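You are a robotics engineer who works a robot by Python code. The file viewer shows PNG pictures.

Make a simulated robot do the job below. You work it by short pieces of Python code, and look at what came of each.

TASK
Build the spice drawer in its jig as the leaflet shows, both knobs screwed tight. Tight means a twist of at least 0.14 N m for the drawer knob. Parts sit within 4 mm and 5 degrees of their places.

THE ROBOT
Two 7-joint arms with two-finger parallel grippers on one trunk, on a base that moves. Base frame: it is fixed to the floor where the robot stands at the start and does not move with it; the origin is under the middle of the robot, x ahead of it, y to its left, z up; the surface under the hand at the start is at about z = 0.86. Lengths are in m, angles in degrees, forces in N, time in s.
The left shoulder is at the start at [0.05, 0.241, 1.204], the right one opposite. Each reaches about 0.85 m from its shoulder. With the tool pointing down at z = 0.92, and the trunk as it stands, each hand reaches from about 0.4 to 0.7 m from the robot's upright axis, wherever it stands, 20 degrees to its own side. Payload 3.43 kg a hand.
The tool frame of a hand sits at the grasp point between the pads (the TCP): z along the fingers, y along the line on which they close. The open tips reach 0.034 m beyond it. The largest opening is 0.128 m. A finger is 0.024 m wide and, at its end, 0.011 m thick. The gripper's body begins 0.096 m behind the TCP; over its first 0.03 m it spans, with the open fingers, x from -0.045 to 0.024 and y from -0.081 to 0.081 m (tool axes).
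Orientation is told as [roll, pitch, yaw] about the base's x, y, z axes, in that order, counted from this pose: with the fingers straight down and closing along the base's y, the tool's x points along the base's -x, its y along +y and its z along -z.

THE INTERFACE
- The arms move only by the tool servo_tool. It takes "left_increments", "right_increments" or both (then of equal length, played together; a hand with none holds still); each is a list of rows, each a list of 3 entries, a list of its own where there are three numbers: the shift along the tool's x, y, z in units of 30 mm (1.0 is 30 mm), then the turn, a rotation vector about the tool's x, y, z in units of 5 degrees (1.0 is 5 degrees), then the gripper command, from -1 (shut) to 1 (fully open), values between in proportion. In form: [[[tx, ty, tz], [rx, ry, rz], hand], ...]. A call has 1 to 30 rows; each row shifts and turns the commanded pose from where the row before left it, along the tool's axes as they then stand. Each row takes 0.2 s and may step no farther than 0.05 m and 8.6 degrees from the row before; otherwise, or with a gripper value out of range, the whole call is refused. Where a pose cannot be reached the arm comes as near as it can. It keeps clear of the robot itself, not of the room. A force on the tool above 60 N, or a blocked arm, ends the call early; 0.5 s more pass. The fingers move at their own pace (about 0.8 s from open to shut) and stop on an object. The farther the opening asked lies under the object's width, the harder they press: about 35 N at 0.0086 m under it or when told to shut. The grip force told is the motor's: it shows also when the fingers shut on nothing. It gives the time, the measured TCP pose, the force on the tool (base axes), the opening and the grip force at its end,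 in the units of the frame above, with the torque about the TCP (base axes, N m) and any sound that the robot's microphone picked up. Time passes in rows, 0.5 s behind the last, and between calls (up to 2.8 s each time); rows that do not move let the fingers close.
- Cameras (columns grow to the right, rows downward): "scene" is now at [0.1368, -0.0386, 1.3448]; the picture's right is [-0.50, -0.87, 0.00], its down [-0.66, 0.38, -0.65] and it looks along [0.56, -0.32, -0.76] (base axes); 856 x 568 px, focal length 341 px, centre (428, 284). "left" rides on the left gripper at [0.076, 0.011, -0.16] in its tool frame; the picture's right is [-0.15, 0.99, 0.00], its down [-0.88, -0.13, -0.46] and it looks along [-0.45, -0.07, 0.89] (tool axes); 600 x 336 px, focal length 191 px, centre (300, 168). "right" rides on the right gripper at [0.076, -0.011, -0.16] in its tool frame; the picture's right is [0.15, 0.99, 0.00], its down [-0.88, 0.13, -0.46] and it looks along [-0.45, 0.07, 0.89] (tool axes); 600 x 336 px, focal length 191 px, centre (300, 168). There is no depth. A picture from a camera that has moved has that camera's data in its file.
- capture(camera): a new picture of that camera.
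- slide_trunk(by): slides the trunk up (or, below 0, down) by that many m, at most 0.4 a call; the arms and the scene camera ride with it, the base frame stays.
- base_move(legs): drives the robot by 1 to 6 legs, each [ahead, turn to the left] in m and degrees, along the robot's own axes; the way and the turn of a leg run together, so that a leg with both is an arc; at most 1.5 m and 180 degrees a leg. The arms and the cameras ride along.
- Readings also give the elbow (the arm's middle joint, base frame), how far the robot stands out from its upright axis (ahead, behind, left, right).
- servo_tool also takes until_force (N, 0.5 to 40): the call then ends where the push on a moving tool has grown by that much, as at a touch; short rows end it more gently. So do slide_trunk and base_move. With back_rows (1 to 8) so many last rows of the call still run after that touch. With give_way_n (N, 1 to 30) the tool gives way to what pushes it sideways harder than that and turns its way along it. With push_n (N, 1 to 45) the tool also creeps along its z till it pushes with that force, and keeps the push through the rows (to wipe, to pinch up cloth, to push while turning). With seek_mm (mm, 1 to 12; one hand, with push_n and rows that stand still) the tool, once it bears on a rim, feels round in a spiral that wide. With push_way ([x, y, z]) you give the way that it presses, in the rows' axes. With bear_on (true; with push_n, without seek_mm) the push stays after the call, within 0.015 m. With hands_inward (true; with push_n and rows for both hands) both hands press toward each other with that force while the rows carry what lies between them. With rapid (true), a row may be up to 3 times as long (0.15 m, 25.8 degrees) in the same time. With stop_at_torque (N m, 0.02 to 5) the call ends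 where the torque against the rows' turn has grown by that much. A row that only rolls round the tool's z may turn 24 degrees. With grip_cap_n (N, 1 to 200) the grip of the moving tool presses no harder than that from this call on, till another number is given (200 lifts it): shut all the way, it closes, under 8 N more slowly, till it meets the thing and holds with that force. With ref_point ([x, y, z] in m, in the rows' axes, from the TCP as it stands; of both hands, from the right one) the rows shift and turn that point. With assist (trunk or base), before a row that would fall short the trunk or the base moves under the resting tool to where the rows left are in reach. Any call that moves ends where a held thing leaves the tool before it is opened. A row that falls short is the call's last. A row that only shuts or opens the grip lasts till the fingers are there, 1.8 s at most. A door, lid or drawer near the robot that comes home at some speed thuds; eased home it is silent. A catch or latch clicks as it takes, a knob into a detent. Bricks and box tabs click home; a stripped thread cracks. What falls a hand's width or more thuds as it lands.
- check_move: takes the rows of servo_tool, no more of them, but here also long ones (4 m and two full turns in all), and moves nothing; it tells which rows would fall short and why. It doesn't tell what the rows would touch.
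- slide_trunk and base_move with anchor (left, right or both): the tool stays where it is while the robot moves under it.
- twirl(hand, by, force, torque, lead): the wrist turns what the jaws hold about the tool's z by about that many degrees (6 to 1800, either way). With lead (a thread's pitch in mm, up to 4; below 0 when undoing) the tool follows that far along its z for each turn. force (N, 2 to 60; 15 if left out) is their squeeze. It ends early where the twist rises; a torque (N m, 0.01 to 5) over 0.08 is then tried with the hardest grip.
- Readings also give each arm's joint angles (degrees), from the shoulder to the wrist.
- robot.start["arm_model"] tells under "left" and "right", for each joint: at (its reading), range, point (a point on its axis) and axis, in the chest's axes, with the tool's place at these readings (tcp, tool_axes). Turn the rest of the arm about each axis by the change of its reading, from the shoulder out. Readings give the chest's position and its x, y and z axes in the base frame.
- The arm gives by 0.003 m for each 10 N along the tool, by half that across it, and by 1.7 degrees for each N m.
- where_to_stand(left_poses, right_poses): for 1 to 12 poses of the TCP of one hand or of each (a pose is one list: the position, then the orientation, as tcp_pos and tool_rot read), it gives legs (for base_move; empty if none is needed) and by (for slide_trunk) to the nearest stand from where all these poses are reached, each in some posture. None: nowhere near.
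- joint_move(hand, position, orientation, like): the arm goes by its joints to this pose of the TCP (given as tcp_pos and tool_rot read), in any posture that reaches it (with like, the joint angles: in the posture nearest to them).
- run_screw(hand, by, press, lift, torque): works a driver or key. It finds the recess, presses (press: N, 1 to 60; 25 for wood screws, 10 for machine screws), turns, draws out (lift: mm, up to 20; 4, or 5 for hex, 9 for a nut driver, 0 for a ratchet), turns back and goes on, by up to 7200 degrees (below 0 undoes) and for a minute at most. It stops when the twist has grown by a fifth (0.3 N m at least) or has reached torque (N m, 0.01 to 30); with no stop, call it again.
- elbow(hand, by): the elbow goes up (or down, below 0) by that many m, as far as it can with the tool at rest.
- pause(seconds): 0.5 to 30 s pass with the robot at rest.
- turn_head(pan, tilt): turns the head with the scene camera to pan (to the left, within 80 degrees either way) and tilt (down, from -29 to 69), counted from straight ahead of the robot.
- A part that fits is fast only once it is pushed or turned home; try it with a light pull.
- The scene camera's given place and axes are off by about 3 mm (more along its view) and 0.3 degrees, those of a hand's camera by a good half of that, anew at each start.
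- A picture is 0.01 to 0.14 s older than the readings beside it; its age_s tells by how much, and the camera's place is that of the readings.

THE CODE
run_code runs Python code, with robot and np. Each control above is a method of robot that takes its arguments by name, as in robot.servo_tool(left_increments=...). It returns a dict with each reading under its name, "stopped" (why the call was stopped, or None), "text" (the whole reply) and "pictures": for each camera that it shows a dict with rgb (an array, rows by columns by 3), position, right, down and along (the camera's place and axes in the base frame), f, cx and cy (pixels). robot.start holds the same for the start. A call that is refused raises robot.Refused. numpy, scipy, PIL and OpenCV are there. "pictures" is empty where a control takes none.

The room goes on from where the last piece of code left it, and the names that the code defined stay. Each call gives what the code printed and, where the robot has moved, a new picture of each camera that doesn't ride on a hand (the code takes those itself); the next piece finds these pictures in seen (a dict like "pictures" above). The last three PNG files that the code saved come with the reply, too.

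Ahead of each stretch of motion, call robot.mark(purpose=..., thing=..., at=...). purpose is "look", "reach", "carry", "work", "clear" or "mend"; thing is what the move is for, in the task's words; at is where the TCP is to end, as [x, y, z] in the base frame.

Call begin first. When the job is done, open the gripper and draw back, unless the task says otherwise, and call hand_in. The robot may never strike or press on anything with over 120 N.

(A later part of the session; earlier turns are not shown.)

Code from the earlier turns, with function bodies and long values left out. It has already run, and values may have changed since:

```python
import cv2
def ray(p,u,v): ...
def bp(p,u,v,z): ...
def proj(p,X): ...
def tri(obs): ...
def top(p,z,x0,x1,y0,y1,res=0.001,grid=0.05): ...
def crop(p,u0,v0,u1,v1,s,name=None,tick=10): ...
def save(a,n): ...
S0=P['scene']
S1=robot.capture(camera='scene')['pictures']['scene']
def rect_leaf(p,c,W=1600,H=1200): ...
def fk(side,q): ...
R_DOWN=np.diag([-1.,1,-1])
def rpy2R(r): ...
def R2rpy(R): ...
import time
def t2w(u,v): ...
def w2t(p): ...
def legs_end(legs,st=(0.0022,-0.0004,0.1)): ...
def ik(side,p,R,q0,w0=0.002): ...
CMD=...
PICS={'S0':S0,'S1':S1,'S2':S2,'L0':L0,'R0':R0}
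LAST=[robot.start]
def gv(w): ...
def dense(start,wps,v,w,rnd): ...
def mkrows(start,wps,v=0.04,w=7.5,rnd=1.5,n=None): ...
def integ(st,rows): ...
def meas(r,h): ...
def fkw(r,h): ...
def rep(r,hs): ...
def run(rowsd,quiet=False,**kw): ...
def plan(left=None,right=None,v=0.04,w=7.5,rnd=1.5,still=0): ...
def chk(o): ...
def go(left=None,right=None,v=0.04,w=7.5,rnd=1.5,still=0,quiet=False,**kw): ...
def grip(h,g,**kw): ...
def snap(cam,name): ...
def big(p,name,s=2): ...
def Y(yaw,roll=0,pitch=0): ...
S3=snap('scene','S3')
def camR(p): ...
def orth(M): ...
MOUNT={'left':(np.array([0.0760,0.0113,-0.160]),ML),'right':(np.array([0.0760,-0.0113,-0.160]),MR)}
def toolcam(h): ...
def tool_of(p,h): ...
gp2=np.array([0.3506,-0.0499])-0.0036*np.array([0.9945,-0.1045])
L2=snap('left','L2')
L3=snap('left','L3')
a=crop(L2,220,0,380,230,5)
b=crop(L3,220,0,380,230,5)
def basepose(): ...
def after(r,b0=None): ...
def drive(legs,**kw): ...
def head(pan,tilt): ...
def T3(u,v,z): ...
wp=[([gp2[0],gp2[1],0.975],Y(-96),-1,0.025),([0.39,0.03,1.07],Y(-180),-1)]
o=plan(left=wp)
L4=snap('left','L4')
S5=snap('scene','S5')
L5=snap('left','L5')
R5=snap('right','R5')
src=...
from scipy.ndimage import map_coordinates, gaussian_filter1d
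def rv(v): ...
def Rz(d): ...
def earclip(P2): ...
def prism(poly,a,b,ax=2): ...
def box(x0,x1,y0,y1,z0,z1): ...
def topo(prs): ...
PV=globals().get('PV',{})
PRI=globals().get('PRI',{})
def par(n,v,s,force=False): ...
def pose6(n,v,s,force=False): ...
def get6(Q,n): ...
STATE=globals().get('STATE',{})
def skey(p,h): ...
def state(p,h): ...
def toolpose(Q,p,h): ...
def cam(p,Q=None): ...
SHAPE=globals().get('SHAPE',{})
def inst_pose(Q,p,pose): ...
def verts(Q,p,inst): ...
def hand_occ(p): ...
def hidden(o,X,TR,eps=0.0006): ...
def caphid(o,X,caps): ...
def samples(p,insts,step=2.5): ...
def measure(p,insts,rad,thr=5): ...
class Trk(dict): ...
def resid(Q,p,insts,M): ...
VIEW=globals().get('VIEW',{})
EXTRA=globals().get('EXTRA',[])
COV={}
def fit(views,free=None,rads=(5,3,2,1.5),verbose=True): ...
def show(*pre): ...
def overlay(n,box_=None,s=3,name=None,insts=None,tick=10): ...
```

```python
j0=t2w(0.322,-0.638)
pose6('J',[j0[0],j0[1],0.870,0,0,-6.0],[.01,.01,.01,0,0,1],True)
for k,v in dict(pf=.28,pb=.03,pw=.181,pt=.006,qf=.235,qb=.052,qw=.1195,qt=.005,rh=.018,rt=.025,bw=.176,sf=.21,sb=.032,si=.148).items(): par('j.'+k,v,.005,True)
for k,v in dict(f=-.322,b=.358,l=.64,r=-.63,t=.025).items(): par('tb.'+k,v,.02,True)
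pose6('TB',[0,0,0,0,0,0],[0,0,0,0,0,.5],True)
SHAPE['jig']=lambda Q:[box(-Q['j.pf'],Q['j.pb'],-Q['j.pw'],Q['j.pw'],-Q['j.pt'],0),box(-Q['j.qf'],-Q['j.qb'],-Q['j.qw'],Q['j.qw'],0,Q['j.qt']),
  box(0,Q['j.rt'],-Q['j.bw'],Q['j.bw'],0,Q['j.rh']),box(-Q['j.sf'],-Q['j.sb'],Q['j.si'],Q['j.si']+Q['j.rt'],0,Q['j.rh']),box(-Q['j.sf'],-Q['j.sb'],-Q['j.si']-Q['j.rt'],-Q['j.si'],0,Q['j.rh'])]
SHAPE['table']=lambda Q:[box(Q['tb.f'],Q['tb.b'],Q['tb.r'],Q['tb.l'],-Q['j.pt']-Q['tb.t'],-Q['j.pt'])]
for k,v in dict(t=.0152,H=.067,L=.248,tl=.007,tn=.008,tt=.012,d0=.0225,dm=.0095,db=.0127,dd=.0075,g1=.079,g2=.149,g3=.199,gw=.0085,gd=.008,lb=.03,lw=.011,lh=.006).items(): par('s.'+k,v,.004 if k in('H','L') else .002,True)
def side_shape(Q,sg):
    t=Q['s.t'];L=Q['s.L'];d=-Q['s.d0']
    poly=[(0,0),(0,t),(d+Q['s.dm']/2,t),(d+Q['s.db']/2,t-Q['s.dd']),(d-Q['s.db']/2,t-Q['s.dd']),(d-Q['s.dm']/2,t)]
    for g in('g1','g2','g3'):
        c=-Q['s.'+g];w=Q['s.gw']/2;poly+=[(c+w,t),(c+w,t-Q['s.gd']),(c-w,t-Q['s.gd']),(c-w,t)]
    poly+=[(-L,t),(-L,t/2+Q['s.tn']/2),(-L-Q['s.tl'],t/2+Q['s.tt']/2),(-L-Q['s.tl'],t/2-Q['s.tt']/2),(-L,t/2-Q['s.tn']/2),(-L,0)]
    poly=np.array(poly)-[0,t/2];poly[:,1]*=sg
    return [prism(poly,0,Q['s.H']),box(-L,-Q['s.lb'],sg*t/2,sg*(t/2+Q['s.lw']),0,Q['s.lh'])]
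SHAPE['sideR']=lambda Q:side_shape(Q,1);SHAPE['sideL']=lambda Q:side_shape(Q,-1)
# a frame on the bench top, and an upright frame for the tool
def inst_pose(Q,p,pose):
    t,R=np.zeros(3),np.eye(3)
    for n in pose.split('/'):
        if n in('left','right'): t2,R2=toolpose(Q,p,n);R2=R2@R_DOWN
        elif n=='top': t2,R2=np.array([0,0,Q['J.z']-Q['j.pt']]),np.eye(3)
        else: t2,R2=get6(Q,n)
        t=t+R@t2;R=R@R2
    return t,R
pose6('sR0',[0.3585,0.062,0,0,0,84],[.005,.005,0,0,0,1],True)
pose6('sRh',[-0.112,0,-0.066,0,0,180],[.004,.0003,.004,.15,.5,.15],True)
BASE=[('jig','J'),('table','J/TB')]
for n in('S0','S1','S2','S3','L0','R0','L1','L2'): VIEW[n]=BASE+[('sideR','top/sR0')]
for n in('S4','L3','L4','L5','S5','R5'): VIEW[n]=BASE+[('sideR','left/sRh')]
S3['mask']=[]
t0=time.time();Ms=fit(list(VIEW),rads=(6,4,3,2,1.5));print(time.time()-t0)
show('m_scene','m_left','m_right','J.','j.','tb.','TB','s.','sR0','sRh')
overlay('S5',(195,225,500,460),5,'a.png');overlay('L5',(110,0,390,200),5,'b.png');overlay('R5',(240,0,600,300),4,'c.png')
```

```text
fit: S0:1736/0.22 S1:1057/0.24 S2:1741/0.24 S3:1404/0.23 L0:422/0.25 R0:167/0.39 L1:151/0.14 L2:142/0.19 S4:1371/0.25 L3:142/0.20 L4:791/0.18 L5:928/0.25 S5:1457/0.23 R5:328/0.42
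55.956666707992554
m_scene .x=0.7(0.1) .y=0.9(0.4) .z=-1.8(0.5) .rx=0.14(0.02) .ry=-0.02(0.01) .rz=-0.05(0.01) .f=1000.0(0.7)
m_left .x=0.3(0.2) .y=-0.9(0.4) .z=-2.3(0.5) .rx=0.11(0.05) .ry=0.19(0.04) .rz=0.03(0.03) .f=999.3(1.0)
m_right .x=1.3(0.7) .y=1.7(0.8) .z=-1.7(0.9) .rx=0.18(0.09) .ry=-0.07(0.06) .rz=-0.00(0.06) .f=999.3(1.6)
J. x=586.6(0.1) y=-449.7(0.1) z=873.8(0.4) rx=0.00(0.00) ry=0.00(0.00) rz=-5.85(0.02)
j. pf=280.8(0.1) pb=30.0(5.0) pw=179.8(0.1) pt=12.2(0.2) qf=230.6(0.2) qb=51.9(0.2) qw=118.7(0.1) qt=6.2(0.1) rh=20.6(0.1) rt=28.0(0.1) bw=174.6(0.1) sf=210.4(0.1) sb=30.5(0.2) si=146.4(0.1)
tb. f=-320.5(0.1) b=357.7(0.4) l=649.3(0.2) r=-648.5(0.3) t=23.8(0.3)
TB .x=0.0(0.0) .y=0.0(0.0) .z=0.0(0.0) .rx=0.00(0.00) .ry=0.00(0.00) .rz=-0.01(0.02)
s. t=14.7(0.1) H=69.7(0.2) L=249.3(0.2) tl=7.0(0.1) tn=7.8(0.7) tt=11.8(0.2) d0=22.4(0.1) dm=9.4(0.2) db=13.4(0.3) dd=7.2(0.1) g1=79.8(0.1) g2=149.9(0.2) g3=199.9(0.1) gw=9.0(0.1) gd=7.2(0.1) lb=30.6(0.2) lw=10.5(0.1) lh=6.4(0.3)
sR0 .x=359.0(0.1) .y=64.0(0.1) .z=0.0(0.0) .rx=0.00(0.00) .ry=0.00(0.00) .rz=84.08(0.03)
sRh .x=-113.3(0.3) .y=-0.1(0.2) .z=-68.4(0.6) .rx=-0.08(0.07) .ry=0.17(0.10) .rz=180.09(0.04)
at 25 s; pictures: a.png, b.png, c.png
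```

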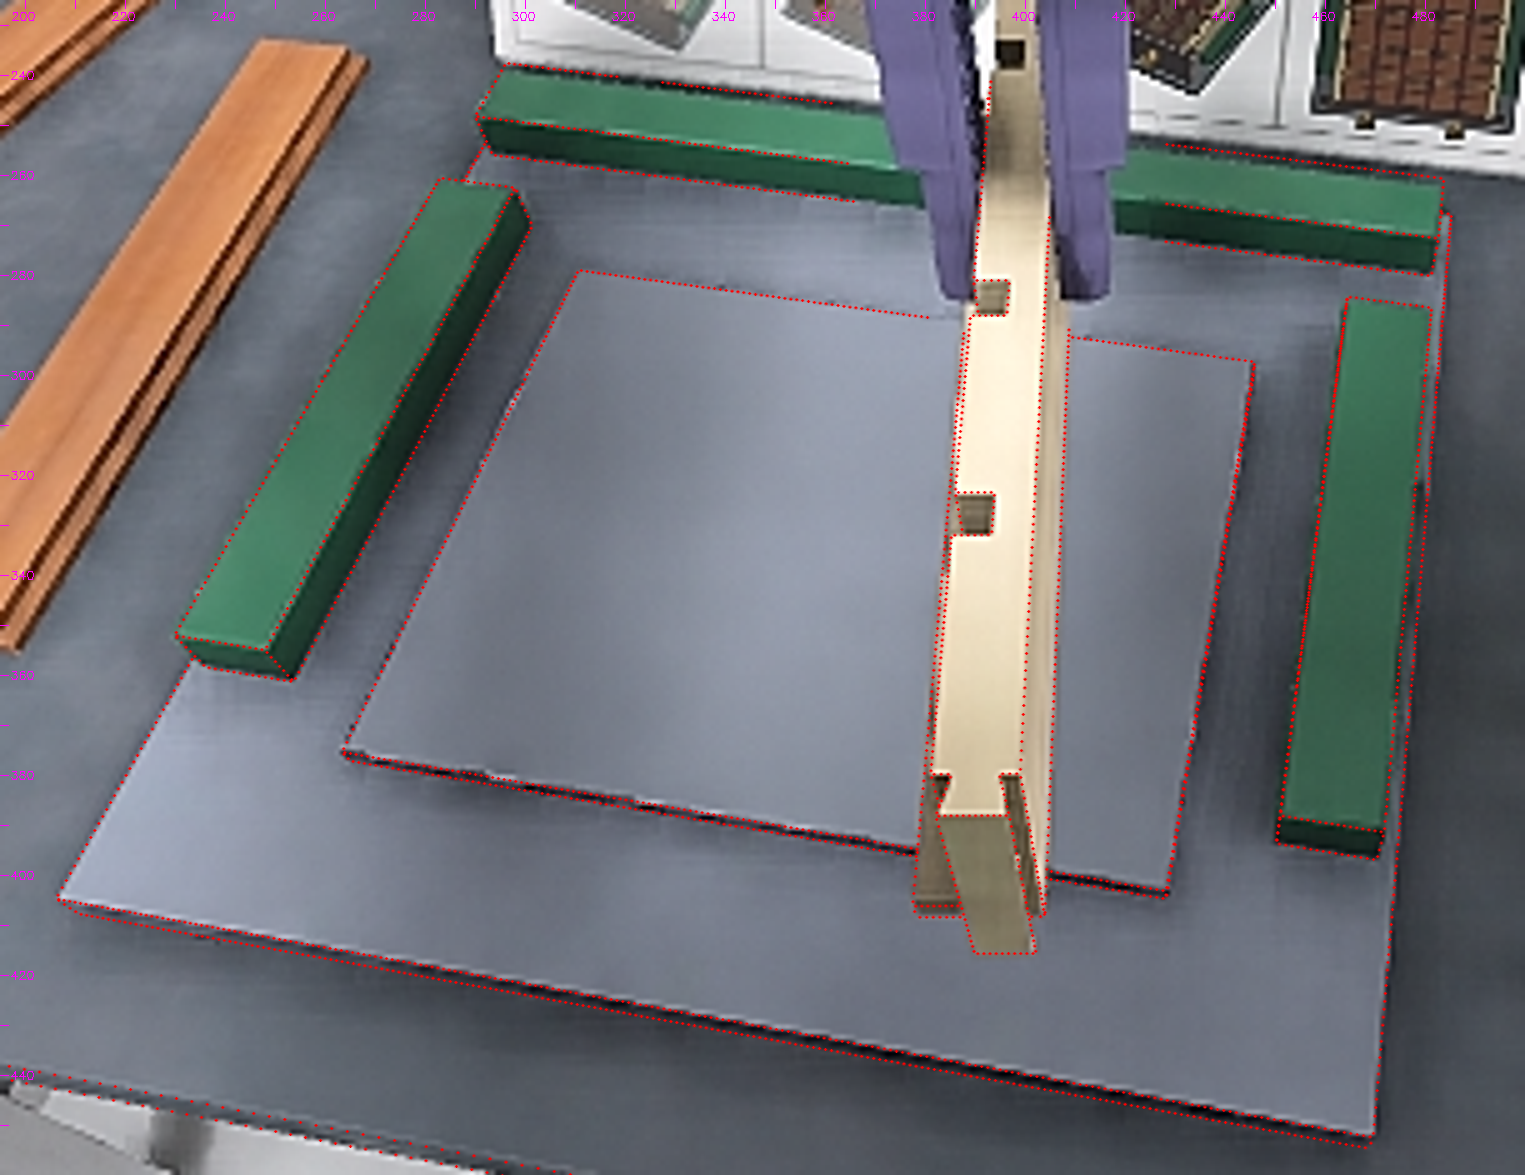

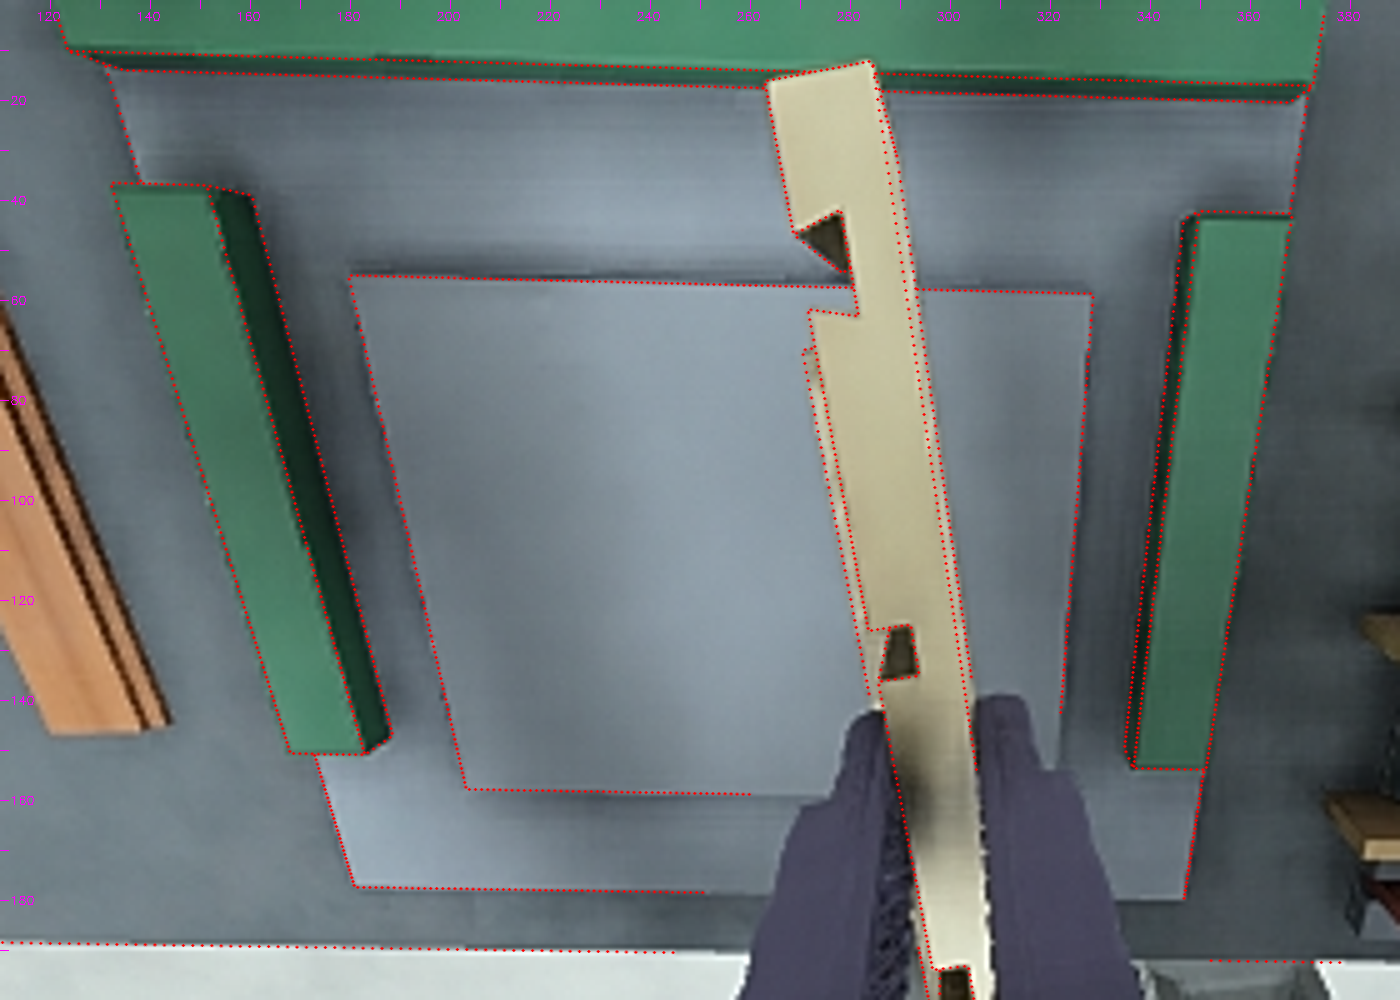

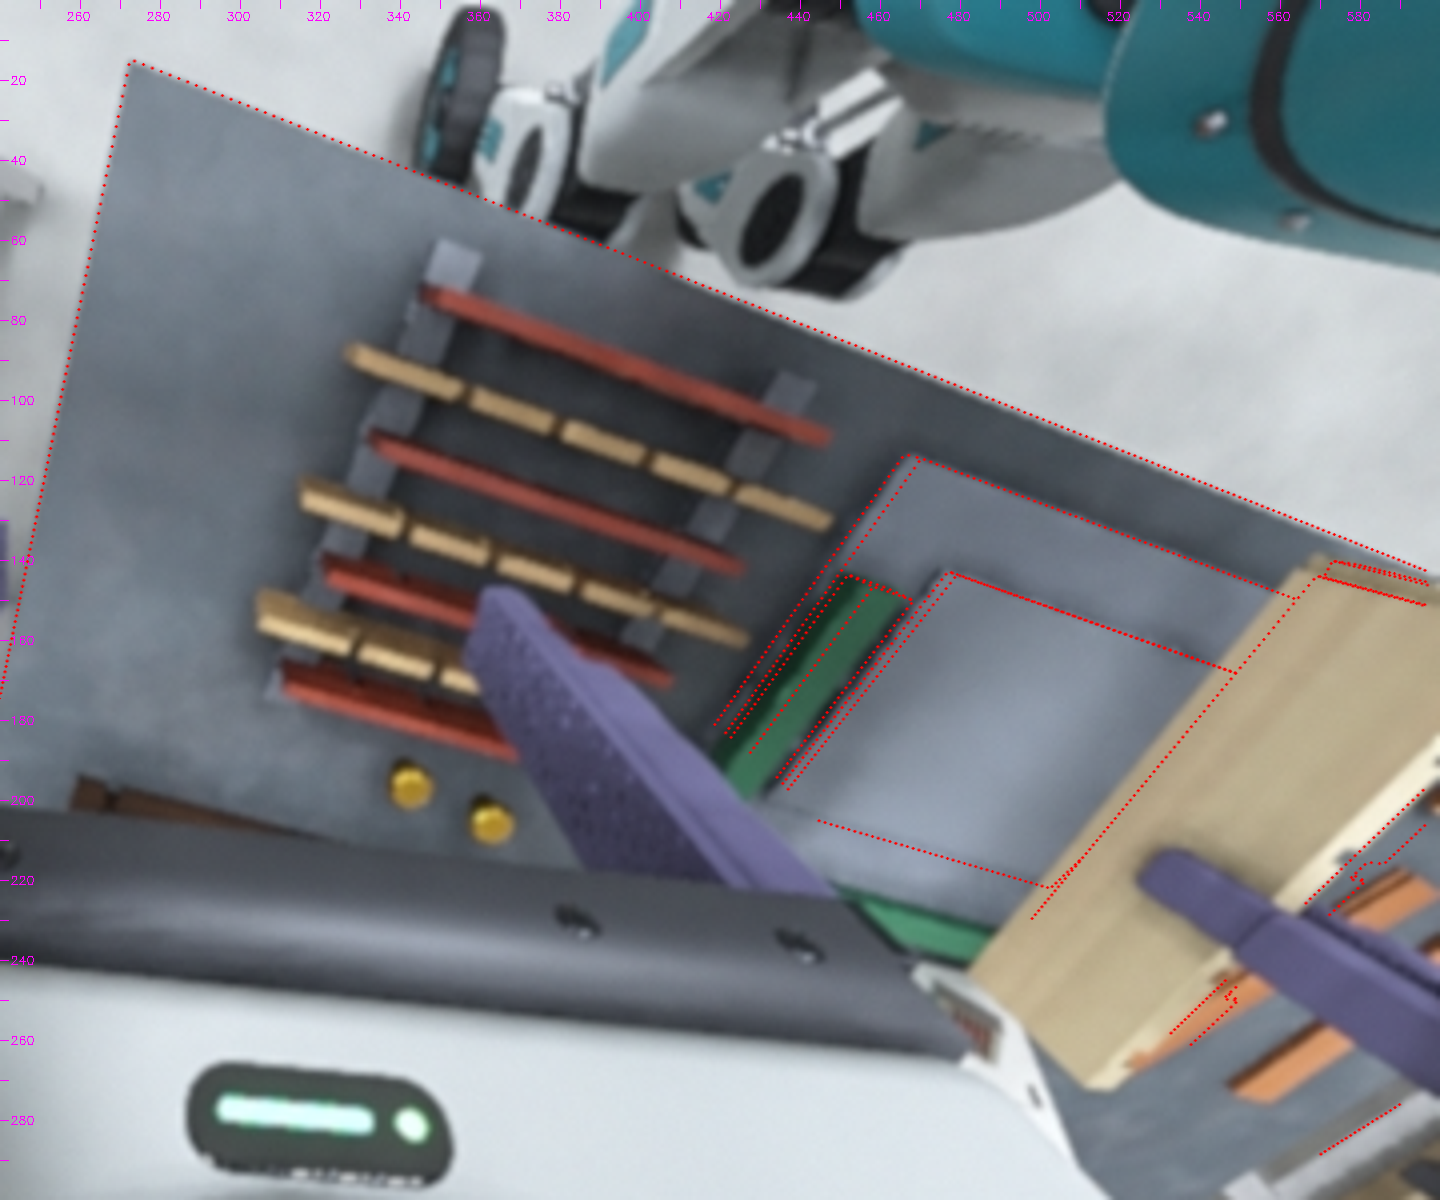

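```python
src2=r'''
for c in('scene','left','right'): par('m_'+c+'.k',0,0.02)
def undist(C,u,v):
    xd=(u-C['cx'])/C['f'];yd=(v-C['cy'])/C['f'];k=C.get('k',0);x,y=xd,yd
    if k:
        for _ in range(8): s=1+k*(x*x+y*y);x=xd/s;y=yd/s
    return x,y
def ray(p,u,v):
    x,y=undist(p,u,v);d=p['along']+p['right']*x+p['down']*y;return d/np.linalg.norm(d)
def proj(p,X):
    X=np.asarray(X,float)-p['position'];z=X@p['along'];x=(X@p['right'])/z;y=(X@p['down'])/z
    s=1+p.get('k',0)*np.minimum(x*x+y*y,6)
    return np.stack([p['cx']+p['f']*x*s,p['cy']+p['f']*y*s],-1)
def cam(p,Q=None):
    if isinstance(p,str): p=PICS[p]
    Q=Q or PV;c=p['cam']
    if c=='scene':
        if 'Ro' not in p: p['Ro']=orth(camR(p))
        t,R=p['position'],p['Ro']
    else:
        tt,Rt=toolpose(Q,p,c);t=tt+Rt@MOUNT[c][0];R=Rt@MOUNT[c][1]
    dt,dR=get6(Q,'m_'+c);t=t+R@dt;R=R@dR
    return dict(position=t,right=R[:,0],down=R[:,1],along=R[:,2],f=p['f']*Q['m_'+c+'.f'],k=Q['m_'+c+'.k'],cx=p['cx'],cy=p['cy'],rgb=p['rgb'])
def resid(Q,p,insts,M):
    C=cam(p,Q);r=np.zeros(len(M));x,y=undist(C,M[:,11],M[:,12])
    for ii,inst in enumerate(insts):
        k=M[:,0]==ii
        if not k.any(): continue
        V=verts(Q,p,inst)-C['position'];m=M[k];A=V[m[:,1].astype(int)];B=V[m[:,2].astype(int)]
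        n=np.cross(A,B);nr=n@C['right'];nd=n@C['down'];na=n@C['along']
        r[k]=C['f']*(nr*x[k]+nd*y[k]+na)/np.sqrt(nr**2+nd**2)
    return r
'''
open('ba2.py','w').write(src2);exec(src2)
PV['m_right.k']=-0.011
t0=time.time();Ms=fit(list(VIEW),rads=(4,3,2,1.5));print(time.time()-t0)
show('m_scene','m_left','m_right','J.','j.','tb.','TB','s.','sR0','sRh')
overlay('R0',None,2,'a.png');overlay('R5',(240,0,600,336),4,'c.png')
```

```text
fit: S0:1735/0.21 S1:1048/0.23 S2:1742/0.23 S3:1404/0.23 L0:423/0.25 R0:167/0.26 L1:151/0.15 L2:140/0.18 S4:1371/0.25 L3:142/0.21 L4:790/0.17 L5:929/0.26 S5:1456/0.24 R5:373/0.34
38.1652569770813
m_scene .x=0.8(0.1) .y=0.9(0.4) .z=-1.7(0.5) .rx=0.15(0.02) .ry=-0.02(0.01) .rz=-0.05(0.01) .f=1000.0(0.7) .k=-0.3(0.2)
m_left .x=0.3(0.2) .y=-0.9(0.4) .z=-2.3(0.5) .rx=0.11(0.05) .ry=0.19(0.04) .rz=0.03(0.03) .f=999.2(1.1) .k=-0.1(0.5)
m_right .x=-0.8(0.6) .y=2.1(0.8) .z=-4.1(1.0) .rx=0.06(0.09) .ry=0.21(0.06) .rz=0.13(0.06) .f=999.0(1.6) .k=-0.3(0.8)
J. x=586.6(0.1) y=-449.7(0.1) z=873.8(0.4) rx=0.00(0.00) ry=0.00(0.00) rz=-5.84(0.02)
j. pf=280.8(0.1) pb=30.0(5.0) pw=179.9(0.1) pt=12.1(0.2) qf=230.6(0.2) qb=51.9(0.2) qw=118.7(0.1) qt=6.2(0.1) rh=20.5(0.1) rt=28.0(0.1) bw=174.6(0.1) sf=210.4(0.1) sb=30.5(0.2) si=146.4(0.1)
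tb. f=-320.5(0.1) b=357.6(0.4) l=649.3(0.2) r=-648.3(0.3) t=23.8(0.3)
TB .x=0.0(0.0) .y=0.0(0.0) .z=0.0(0.0) .rx=0.00(0.00) .ry=0.00(0.00) .rz=-0.01(0.02)
s. t=14.7(0.1) H=69.6(0.2) L=249.3(0.2) tl=7.1(0.1) tn=7.7(0.7) tt=11.8(0.2) d0=22.4(0.1) dm=9.4(0.2) db=13.4(0.3) dd=7.2(0.1) g1=79.8(0.1) g2=149.9(0.2) g3=199.8(0.1) gw=9.0(0.1) gd=7.2(0.1) lb=30.6(0.2) lw=10.4(0.1) lh=6.4(0.3)
sR0 .x=359.0(0.1) .y=64.0(0.1) .z=0.0(0.0) .rx=0.00(0.00) .ry=0.00(0.00) .rz=84.08(0.03)
sRh .x=-113.3(0.3) .y=-0.1(0.2) .z=-68.4(0.6) .rx=-0.07(0.07) .ry=0.15(0.09) .rz=180.09(0.04)
at 25 s; pictures: a.png, c.png
```

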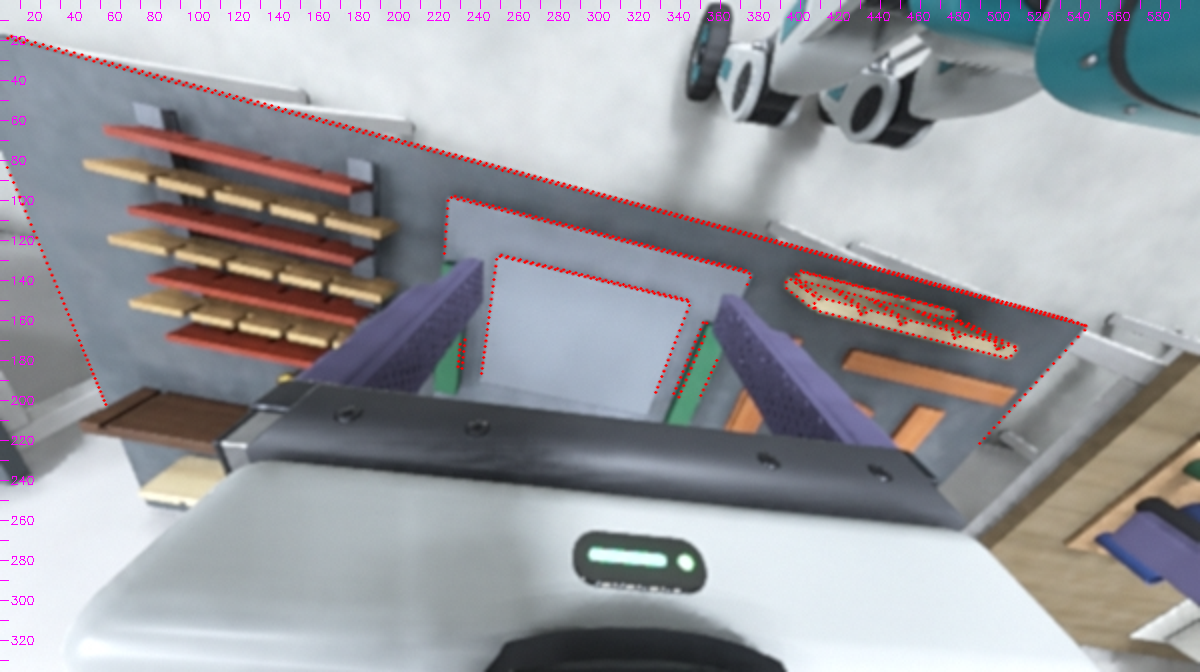

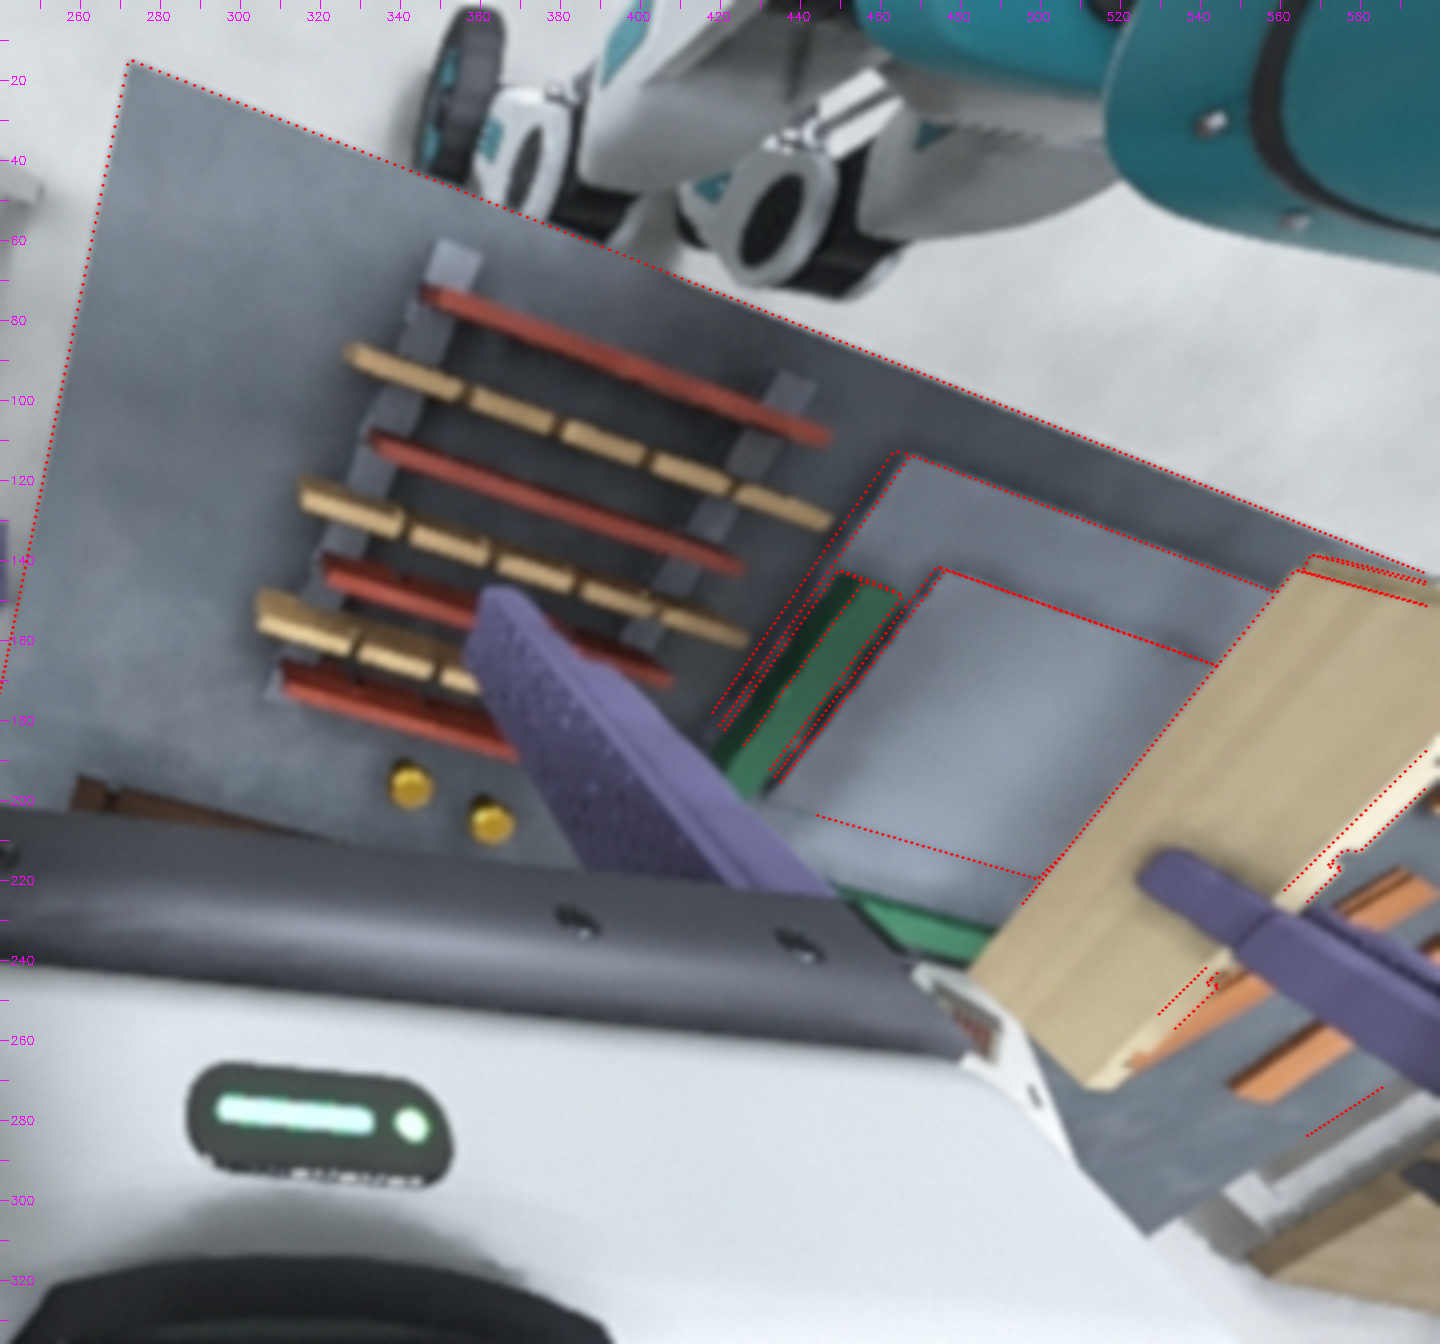

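```python
for c in('scene','left','right'): par('m_'+c+'.k',0,0,True);par('m_'+c+'.f',1,0,True)
crop(S5,515,145,755,305,6,'a.png');crop(S5,505,285,770,520,5,'b.png');crop(L5,365,0,600,200,6,'c.png')
```

```text
at 25 s; pictures: a.png, b.png, c.png
```

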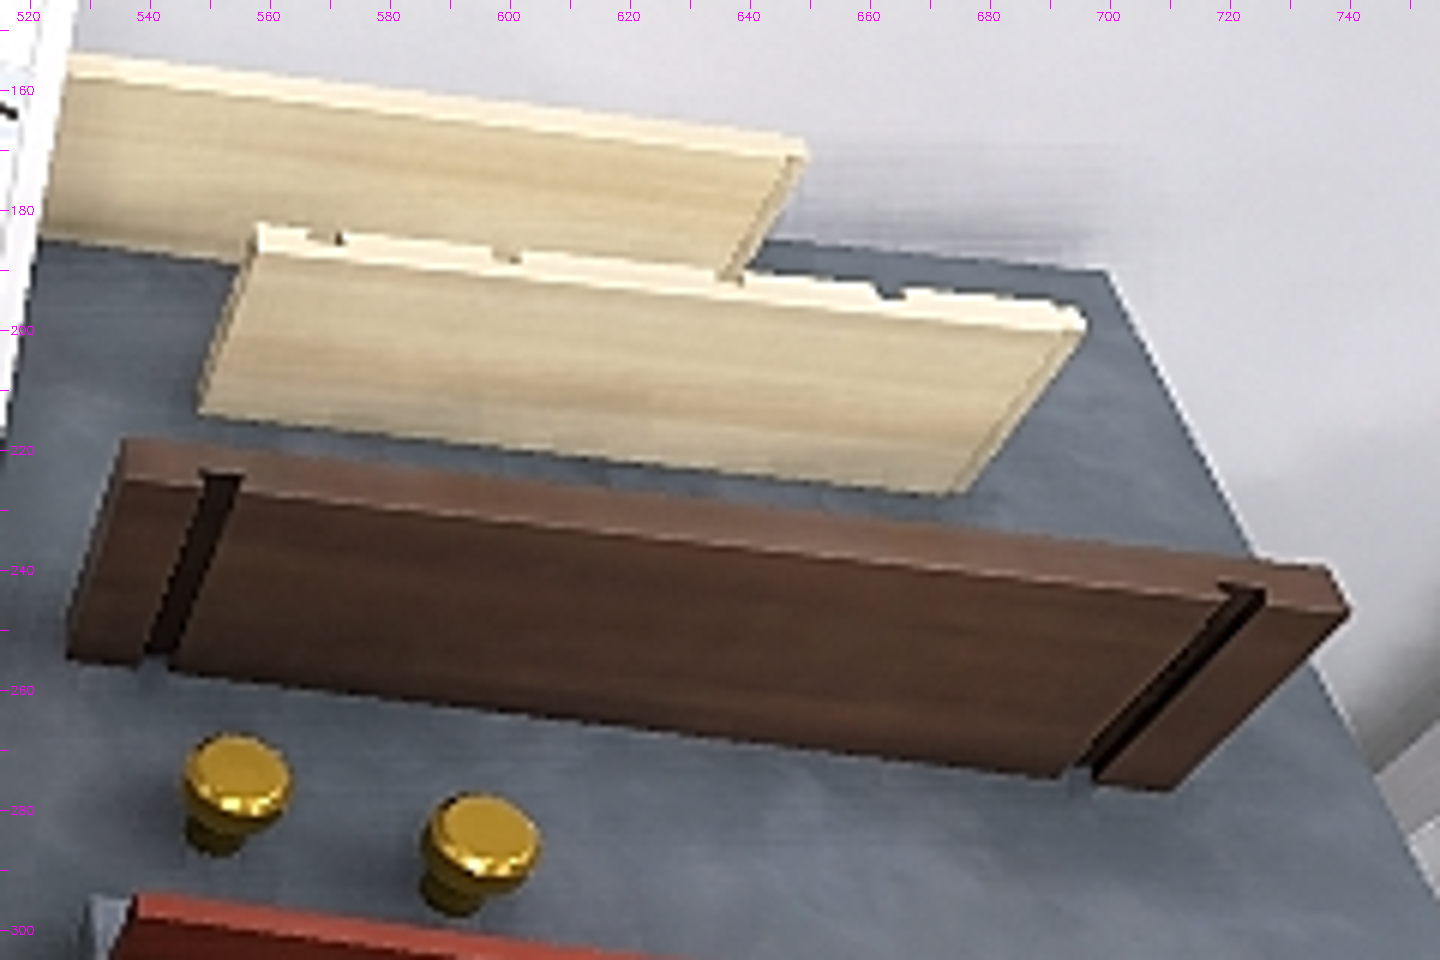

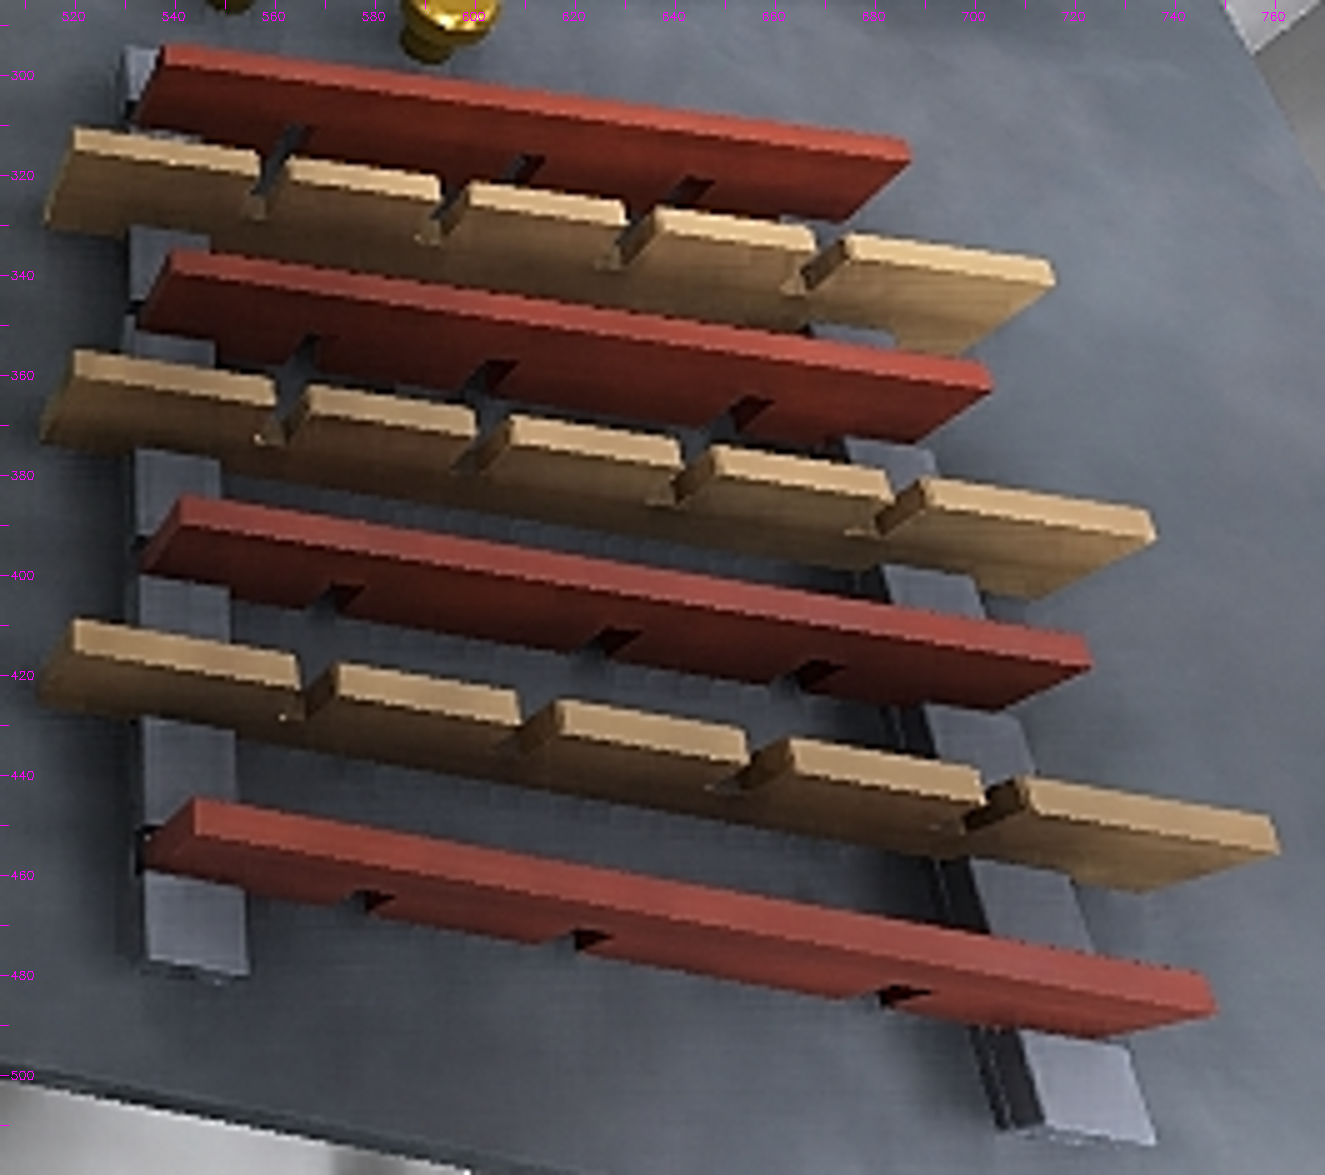

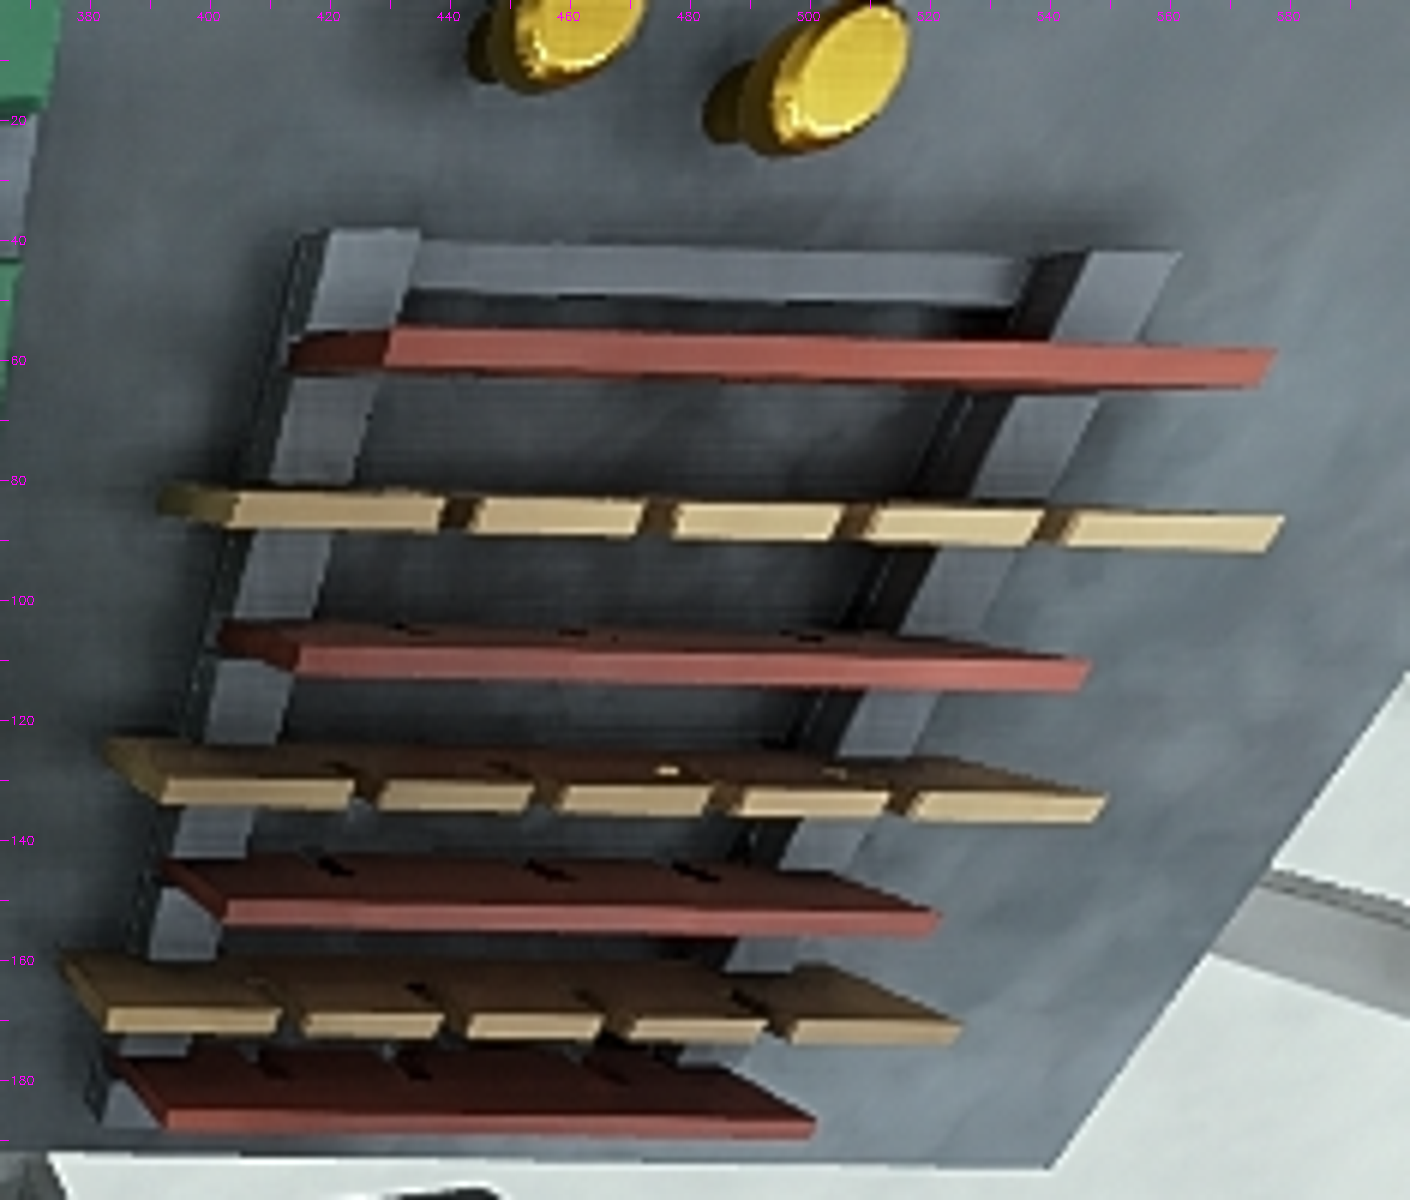

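```python
ZT=PV['J.z']-PV['j.pt'];C5=cam('S5')
def toJ(X):
    t,R=get6(PV,'J');return R.T@(np.asarray(X)-t)
def fromJ(x):
    t,R=get6(PV,'J');return t+R@np.asarray(x,float)
JY=PV['J.rz']
for k,uv,z in [('front BL',(526.3,255),0),('front BR',(711,276.7),0),('front TL',(535.5,225),.08),('front TR',(740.3,247),.08),('front TR2',(736.5,239),.08),('lside BL',(548,213.7),0),('lside TL',(558,187),.07),('lside TR',(696.5,200),.07),('back TR',(649.5,171.5),.07),('back bot',(540,187),0)]:
    print(k,toJ(bp(C5,*uv,ZT+z)))
CL=cam('L5')
for k,a,b in [('r1 L',(537.5,296.3),(429.7,57.7)),('r1 R',(686.7,315),(575.5,61.3)),('t1 L',(520,312.5),(403.5,85)),('t1 R',(715.5,339.5),(577.5,89)),('r4 L',(544,447.5),(392.5,186.3)),('r4 R',(747.5,483.5),(501,188.3)),('t3 L',(520,411),(382.5,170)),('t3 R',(760,452),(524.5,172))]:
    X,e=tri([(C5,*a),(CL,*b)]);print(k,toJ(X),X[2]-ZT,e)
```

```text
front BL [ 0.0866 -0.2562 -0.0121]
front BR [ 0.0877 -0.5873 -0.0121]
front TL [ 0.082  -0.2539  0.0679]
front TR [ 0.0836 -0.5818  0.0679]
front TR2 [ 0.1025 -0.5829  0.0679]
lside BL [ 0.2166 -0.3032 -0.0121]
lside TL [ 0.2134 -0.3033  0.0579]
lside TR [ 0.2156 -0.5597  0.0579]
back TR [ 0.2987 -0.4932  0.0579]
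back bot [ 0.3092 -0.2896 -0.0121]
r1 L [-0.0493 -0.2611  0.0386] 0.050707648909982916 [[0.3, -0.1], [-0.4, 0.1]]
r1 R [-0.049  -0.4782  0.0395] 0.051593159500870955 [[-0.2, 0.2], [0.5, -0.1]]
t1 L [-0.0861 -0.233   0.0401] 0.0521531282815525 [[-0.4, 0.1], [0.4, -0.1]]
t1 R [-0.0862 -0.5059  0.0401] 0.05222907768278373 [[-0.1, 0.1], [0.1, -0.0]]
r4 L [-0.2702 -0.2609  0.0394] 0.05150055943872034 [[-0.3, 0.1], [0.2, -0.0]]
r4 R [-0.2706 -0.4784  0.0402] 0.05230765659876235 [[-0.1, 0.0], [0.1, 0.0]]
t3 L [-0.2334 -0.2327  0.0409] 0.05303494297361355 [[-0.7, 0.2], [0.5, -0.1]]
t3 R [-0.2337 -0.5064  0.0391] 0.05123417400460506 [[-0.1, 0.0], [0.0, -0.0]]
at 25 s; pictures: none, as the robot has not moved
```

```python
for k,v in dict(t=.02,H=.082,w=.165,g=.1375,dm=.0094,db=.0134,dd=.0072).items(): par('f.'+k,v,.004 if k in('H','w','g','t') else .001,True)
def front_shape(Q):
    w=Q['f.w'];g=Q['f.g'];m=Q['f.dm']/2;b=Q['f.db']/2;d=Q['f.dd']
    return [prism([(0,w),(0,g+m),(-d,g+b),(-d,g-b),(0,g-m),(0,-g+m),(-d,-g+b),(-d,-g-b),(0,-g-m),(0,-w),(-Q['f.t'],-w),(-Q['f.t'],w)],0,Q['f.H'])]
SHAPE['front']=front_shape
for k,v in dict(t=.015,H=.07,w=.13,tl=.007,tn=.0078,tt=.0118).items(): par('b.'+k,v,.003 if k in('H','w','t') else .0005,True)
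def back_shape(Q):
    t=Q['b.t']/2;w=Q['b.w'];e=w+Q['b.tl'];n=Q['b.tn']/2;m=Q['b.tt']/2
    return [prism([(t,w),(n,w),(m,e),(-m,e),(-n,w),(-t,w),(-t,-w),(-n,-w),(-m,-e),(m,-e),(n,-w),(t,-w)],0,Q['b.H'])]
SHAPE['back']=back_shape
for k,v in dict(t=.0075,H=.048,w=.1365,s1=.026,s2=.078,sw=.009,sd=.024).items(): par('c.'+k,v,.003,True)
def cross_shape(Q):
    w=Q['c.w'];H=Q['c.H'];poly=[(-w,H),(-w,0),(w,0),(w,H)];a=Q['c.sw']/2;d=H-Q['c.sd']
    for c in(Q['c.s2'],Q['c.s1'],-Q['c.s1'],-Q['c.s2']): poly+=[(c+a,H),(c+a,d),(c-a,d),(c-a,H)]
    return [prism(poly,-Q['c.t']/2,Q['c.t']/2,0)]
SHAPE['cross']=cross_shape
for k,v in dict(t=.0075,H=.048,w=.1086,s1=.06,s2=-.01,s3=-.06,sw=.009,sd=.024).items(): par('l.'+k,v,.003,True)
def long_shape(Q):   # along x, +x is the drawer's back
    w=Q['l.w'];H=Q['l.H'];poly=[(-w,0),(-w,H),(w,H),(w,0)];a=Q['l.sw']/2;d=Q['l.sd']
    for c in(Q['l.s1'],Q['l.s2'],Q['l.s3']): poly+=[(c+a,0),(c+a,d),(c-a,d),(c-a,0)]
    return [prism(poly,-Q['l.t']/2,Q['l.t']/2,1)]
SHAPE['long']=long_shape
def setJ(n,x,y,z,yaw,s,world_top=True):
    w=fromJ([x,y,0]);pose6(n,[w[0],w[1],z,0,0,yaw+PV['J.rz']],s,True)
setJ('f0',0.087,-0.421,0,180,[.005,.005,0,0,0,1]);setJ('sL0',0.223,-0.303,0,90,[.005,.005,0,0,0,1]);setJ('b0',0.314,-0.365,0,0,[.008,.008,0,0,0,1])
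par('rk.z',0.004,0.002,True)
pose6('RK',[0,0,0.004,0,0,0],[0,0,.002,0,0,0],True)
for i in range(4): setJ('r%d'%(i+1),-0.0492-0.0737*i,-0.3696,0,90 if i%2==0 else -90,[.003,.003,0,1,0,.5])
for i in range(3): setJ('t%d'%(i+1),-0.0861-0.0737*i,-0.3696,0,0,[.003,.003,0,0,1,.5])
SHAPE['rack']=lambda Q:[box(-0.298,-0.022,-0.259-.02,-0.259,-.012,0.004),box(-0.298,-0.022,-0.461,-0.441,-.012,0.004)]
lf=np.array([toJ(x) for x in ([0.8407,-0.28,1.1162],[0.7877,-0.7018,1.1208],[0.6203,-0.6701,0.866],[0.6701,-0.2593,0.8573])]);print(lf)
for k,v in dict(x0=.052,x1=.232,z1=.245,yl=.197,yr=-.226,fb=.243).items(): par('lf.'+k,v,.01,True)
SHAPE['leaf']=lambda Q:[prism([(Q['lf.x0'],-.012),(Q['lf.x1'],Q['lf.z1']),(Q['lf.x1']+.002,Q['lf.z1']-.0015),(Q['lf.x0']+.004,-.0105),(Q['lf.fb'],-.0105),(Q['lf.fb'],-.012)],Q['lf.yr'],Q['lf.yl'],1)]
RACK=[('long','top/RK/r%d'%i) for i in(1,2,3,4)]+[('cross','top/RK/t%d'%i) for i in(1,2,3)]+[('rack','J','occ')]
FAR=[('front','top/f0'),('sideL','top/sL0'),('back','top/b0'),('leaf','J','occ')]
for n in('S0','S1','S2','L0','R0'): VIEW[n]=BASE+[('sideR','top/sR0')]+FAR+RACK
for n in('L5','S5','R5'): VIEW[n]=BASE+[('sideR','left/sRh')]+FAR+RACK
t0=time.time();Ms=fit(['S0','S2','L0','R0','L5','S5','R5'],free=['f','b','sL0','c.','l.','r','t1','t2','t3','RK'],rads=(5,3,2,1.5));print(time.time()-t0)
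show('f.','f0','b.','b0','sL0','c.','l.','RK','r1','r2','r3','r4','t1','t2','t3')
overlay('S5',(515,145,755,305),6,'a.png');overlay('S5',(505,285,770,520),5,'b.png');overlay('L5',(365,0,600,200),6,'c.png')
```

```text
[[ 0.2355  0.1947  0.2424]
 [ 0.2257 -0.2303  0.247 ]
 [ 0.056  -0.2158 -0.0078]
 [ 0.0637  0.1979 -0.0165]]
fit: S0:2154/0.18 S2:2002/0.23 L0:755/0.24 R0:452/0.37 L5:1587/0.25 S5:3354/0.21 R5:591/0.39
66.55129384994507
f. t=18.7(0.2) H=77.0(0.2) w=164.7(0.2) g=137.5(0.2) dm=9.5(0.3) db=13.4(1.0) dd=7.3(0.5)
f0 .x=629.2(0.1) .y=-876.4(0.2) .z=0.0(0.0) .rx=0.00(0.00) .ry=0.00(0.00) .rz=174.15(0.05)
b. t=15.8(0.6) H=68.5(0.5) w=129.2(2.8) tl=7.3(0.4) tn=7.8(0.5) tt=11.9(0.5)
b0 .x=862.3(0.8) .y=-839.3(2.8) .z=0.0(0.0) .rx=0.00(0.00) .ry=0.00(0.00) .rz=-8.46(0.24)
sL0 .x=776.7(0.3) .y=-774.2(0.3) .z=0.0(0.0) .rx=0.00(0.00) .ry=0.00(0.00) .rz=84.07(0.11)
c. t=8.0(0.1) H=45.7(0.2) w=136.4(0.1) s1=25.9(0.1) s2=77.8(0.1) sw=9.1(0.2) sd=22.8(0.4)
l. t=7.9(0.1) H=45.6(0.2) w=108.6(0.1) s1=60.0(0.2) s2=-10.1(0.3) s3=-60.1(0.3) sw=8.6(0.3) sd=23.0(0.4)
RK .x=0.0(0.0) .y=0.0(0.0) .z=6.5(0.2) .rx=0.00(0.00) .ry=0.00(0.00) .rz=0.00(0.00)
r1 .x=500.3(0.3) .y=-812.2(0.3) .z=0.0(0.0) .rx=-0.30(0.48) .ry=0.00(0.00) .rz=84.09(0.06)
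r2 .x=426.5(0.1) .y=-804.7(0.2) .z=0.0(0.0) .rx=-0.00(0.22) .ry=0.00(0.00) .rz=-95.81(0.06)
r3 .x=353.2(0.1) .y=-797.2(0.2) .z=0.0(0.0) .rx=-0.22(0.18) .ry=0.00(0.00) .rz=84.14(0.05)
r4 .x=279.5(0.1) .y=-789.7(0.2) .z=0.0(0.0) .rx=0.04(0.16) .ry=0.00(0.00) .rz=-95.84(0.04)
t1 .x=463.2(0.2) .y=-808.1(0.2) .z=0.0(0.0) .rx=0.00(0.00) .ry=0.18(0.27) .rz=-5.90(0.03)
t2 .x=389.8(0.1) .y=-800.5(0.1) .z=0.0(0.0) .rx=0.00(0.00) .ry=-0.05(0.20) .rz=-5.86(0.03)
t3 .x=316.4(0.1) .y=-793.4(0.1) .z=0.0(0.0) .rx=0.00(0.00) .ry=-0.11(0.18) .rz=-5.85(0.03)
at 25 s; pictures: a.png, b.png, c.png
```

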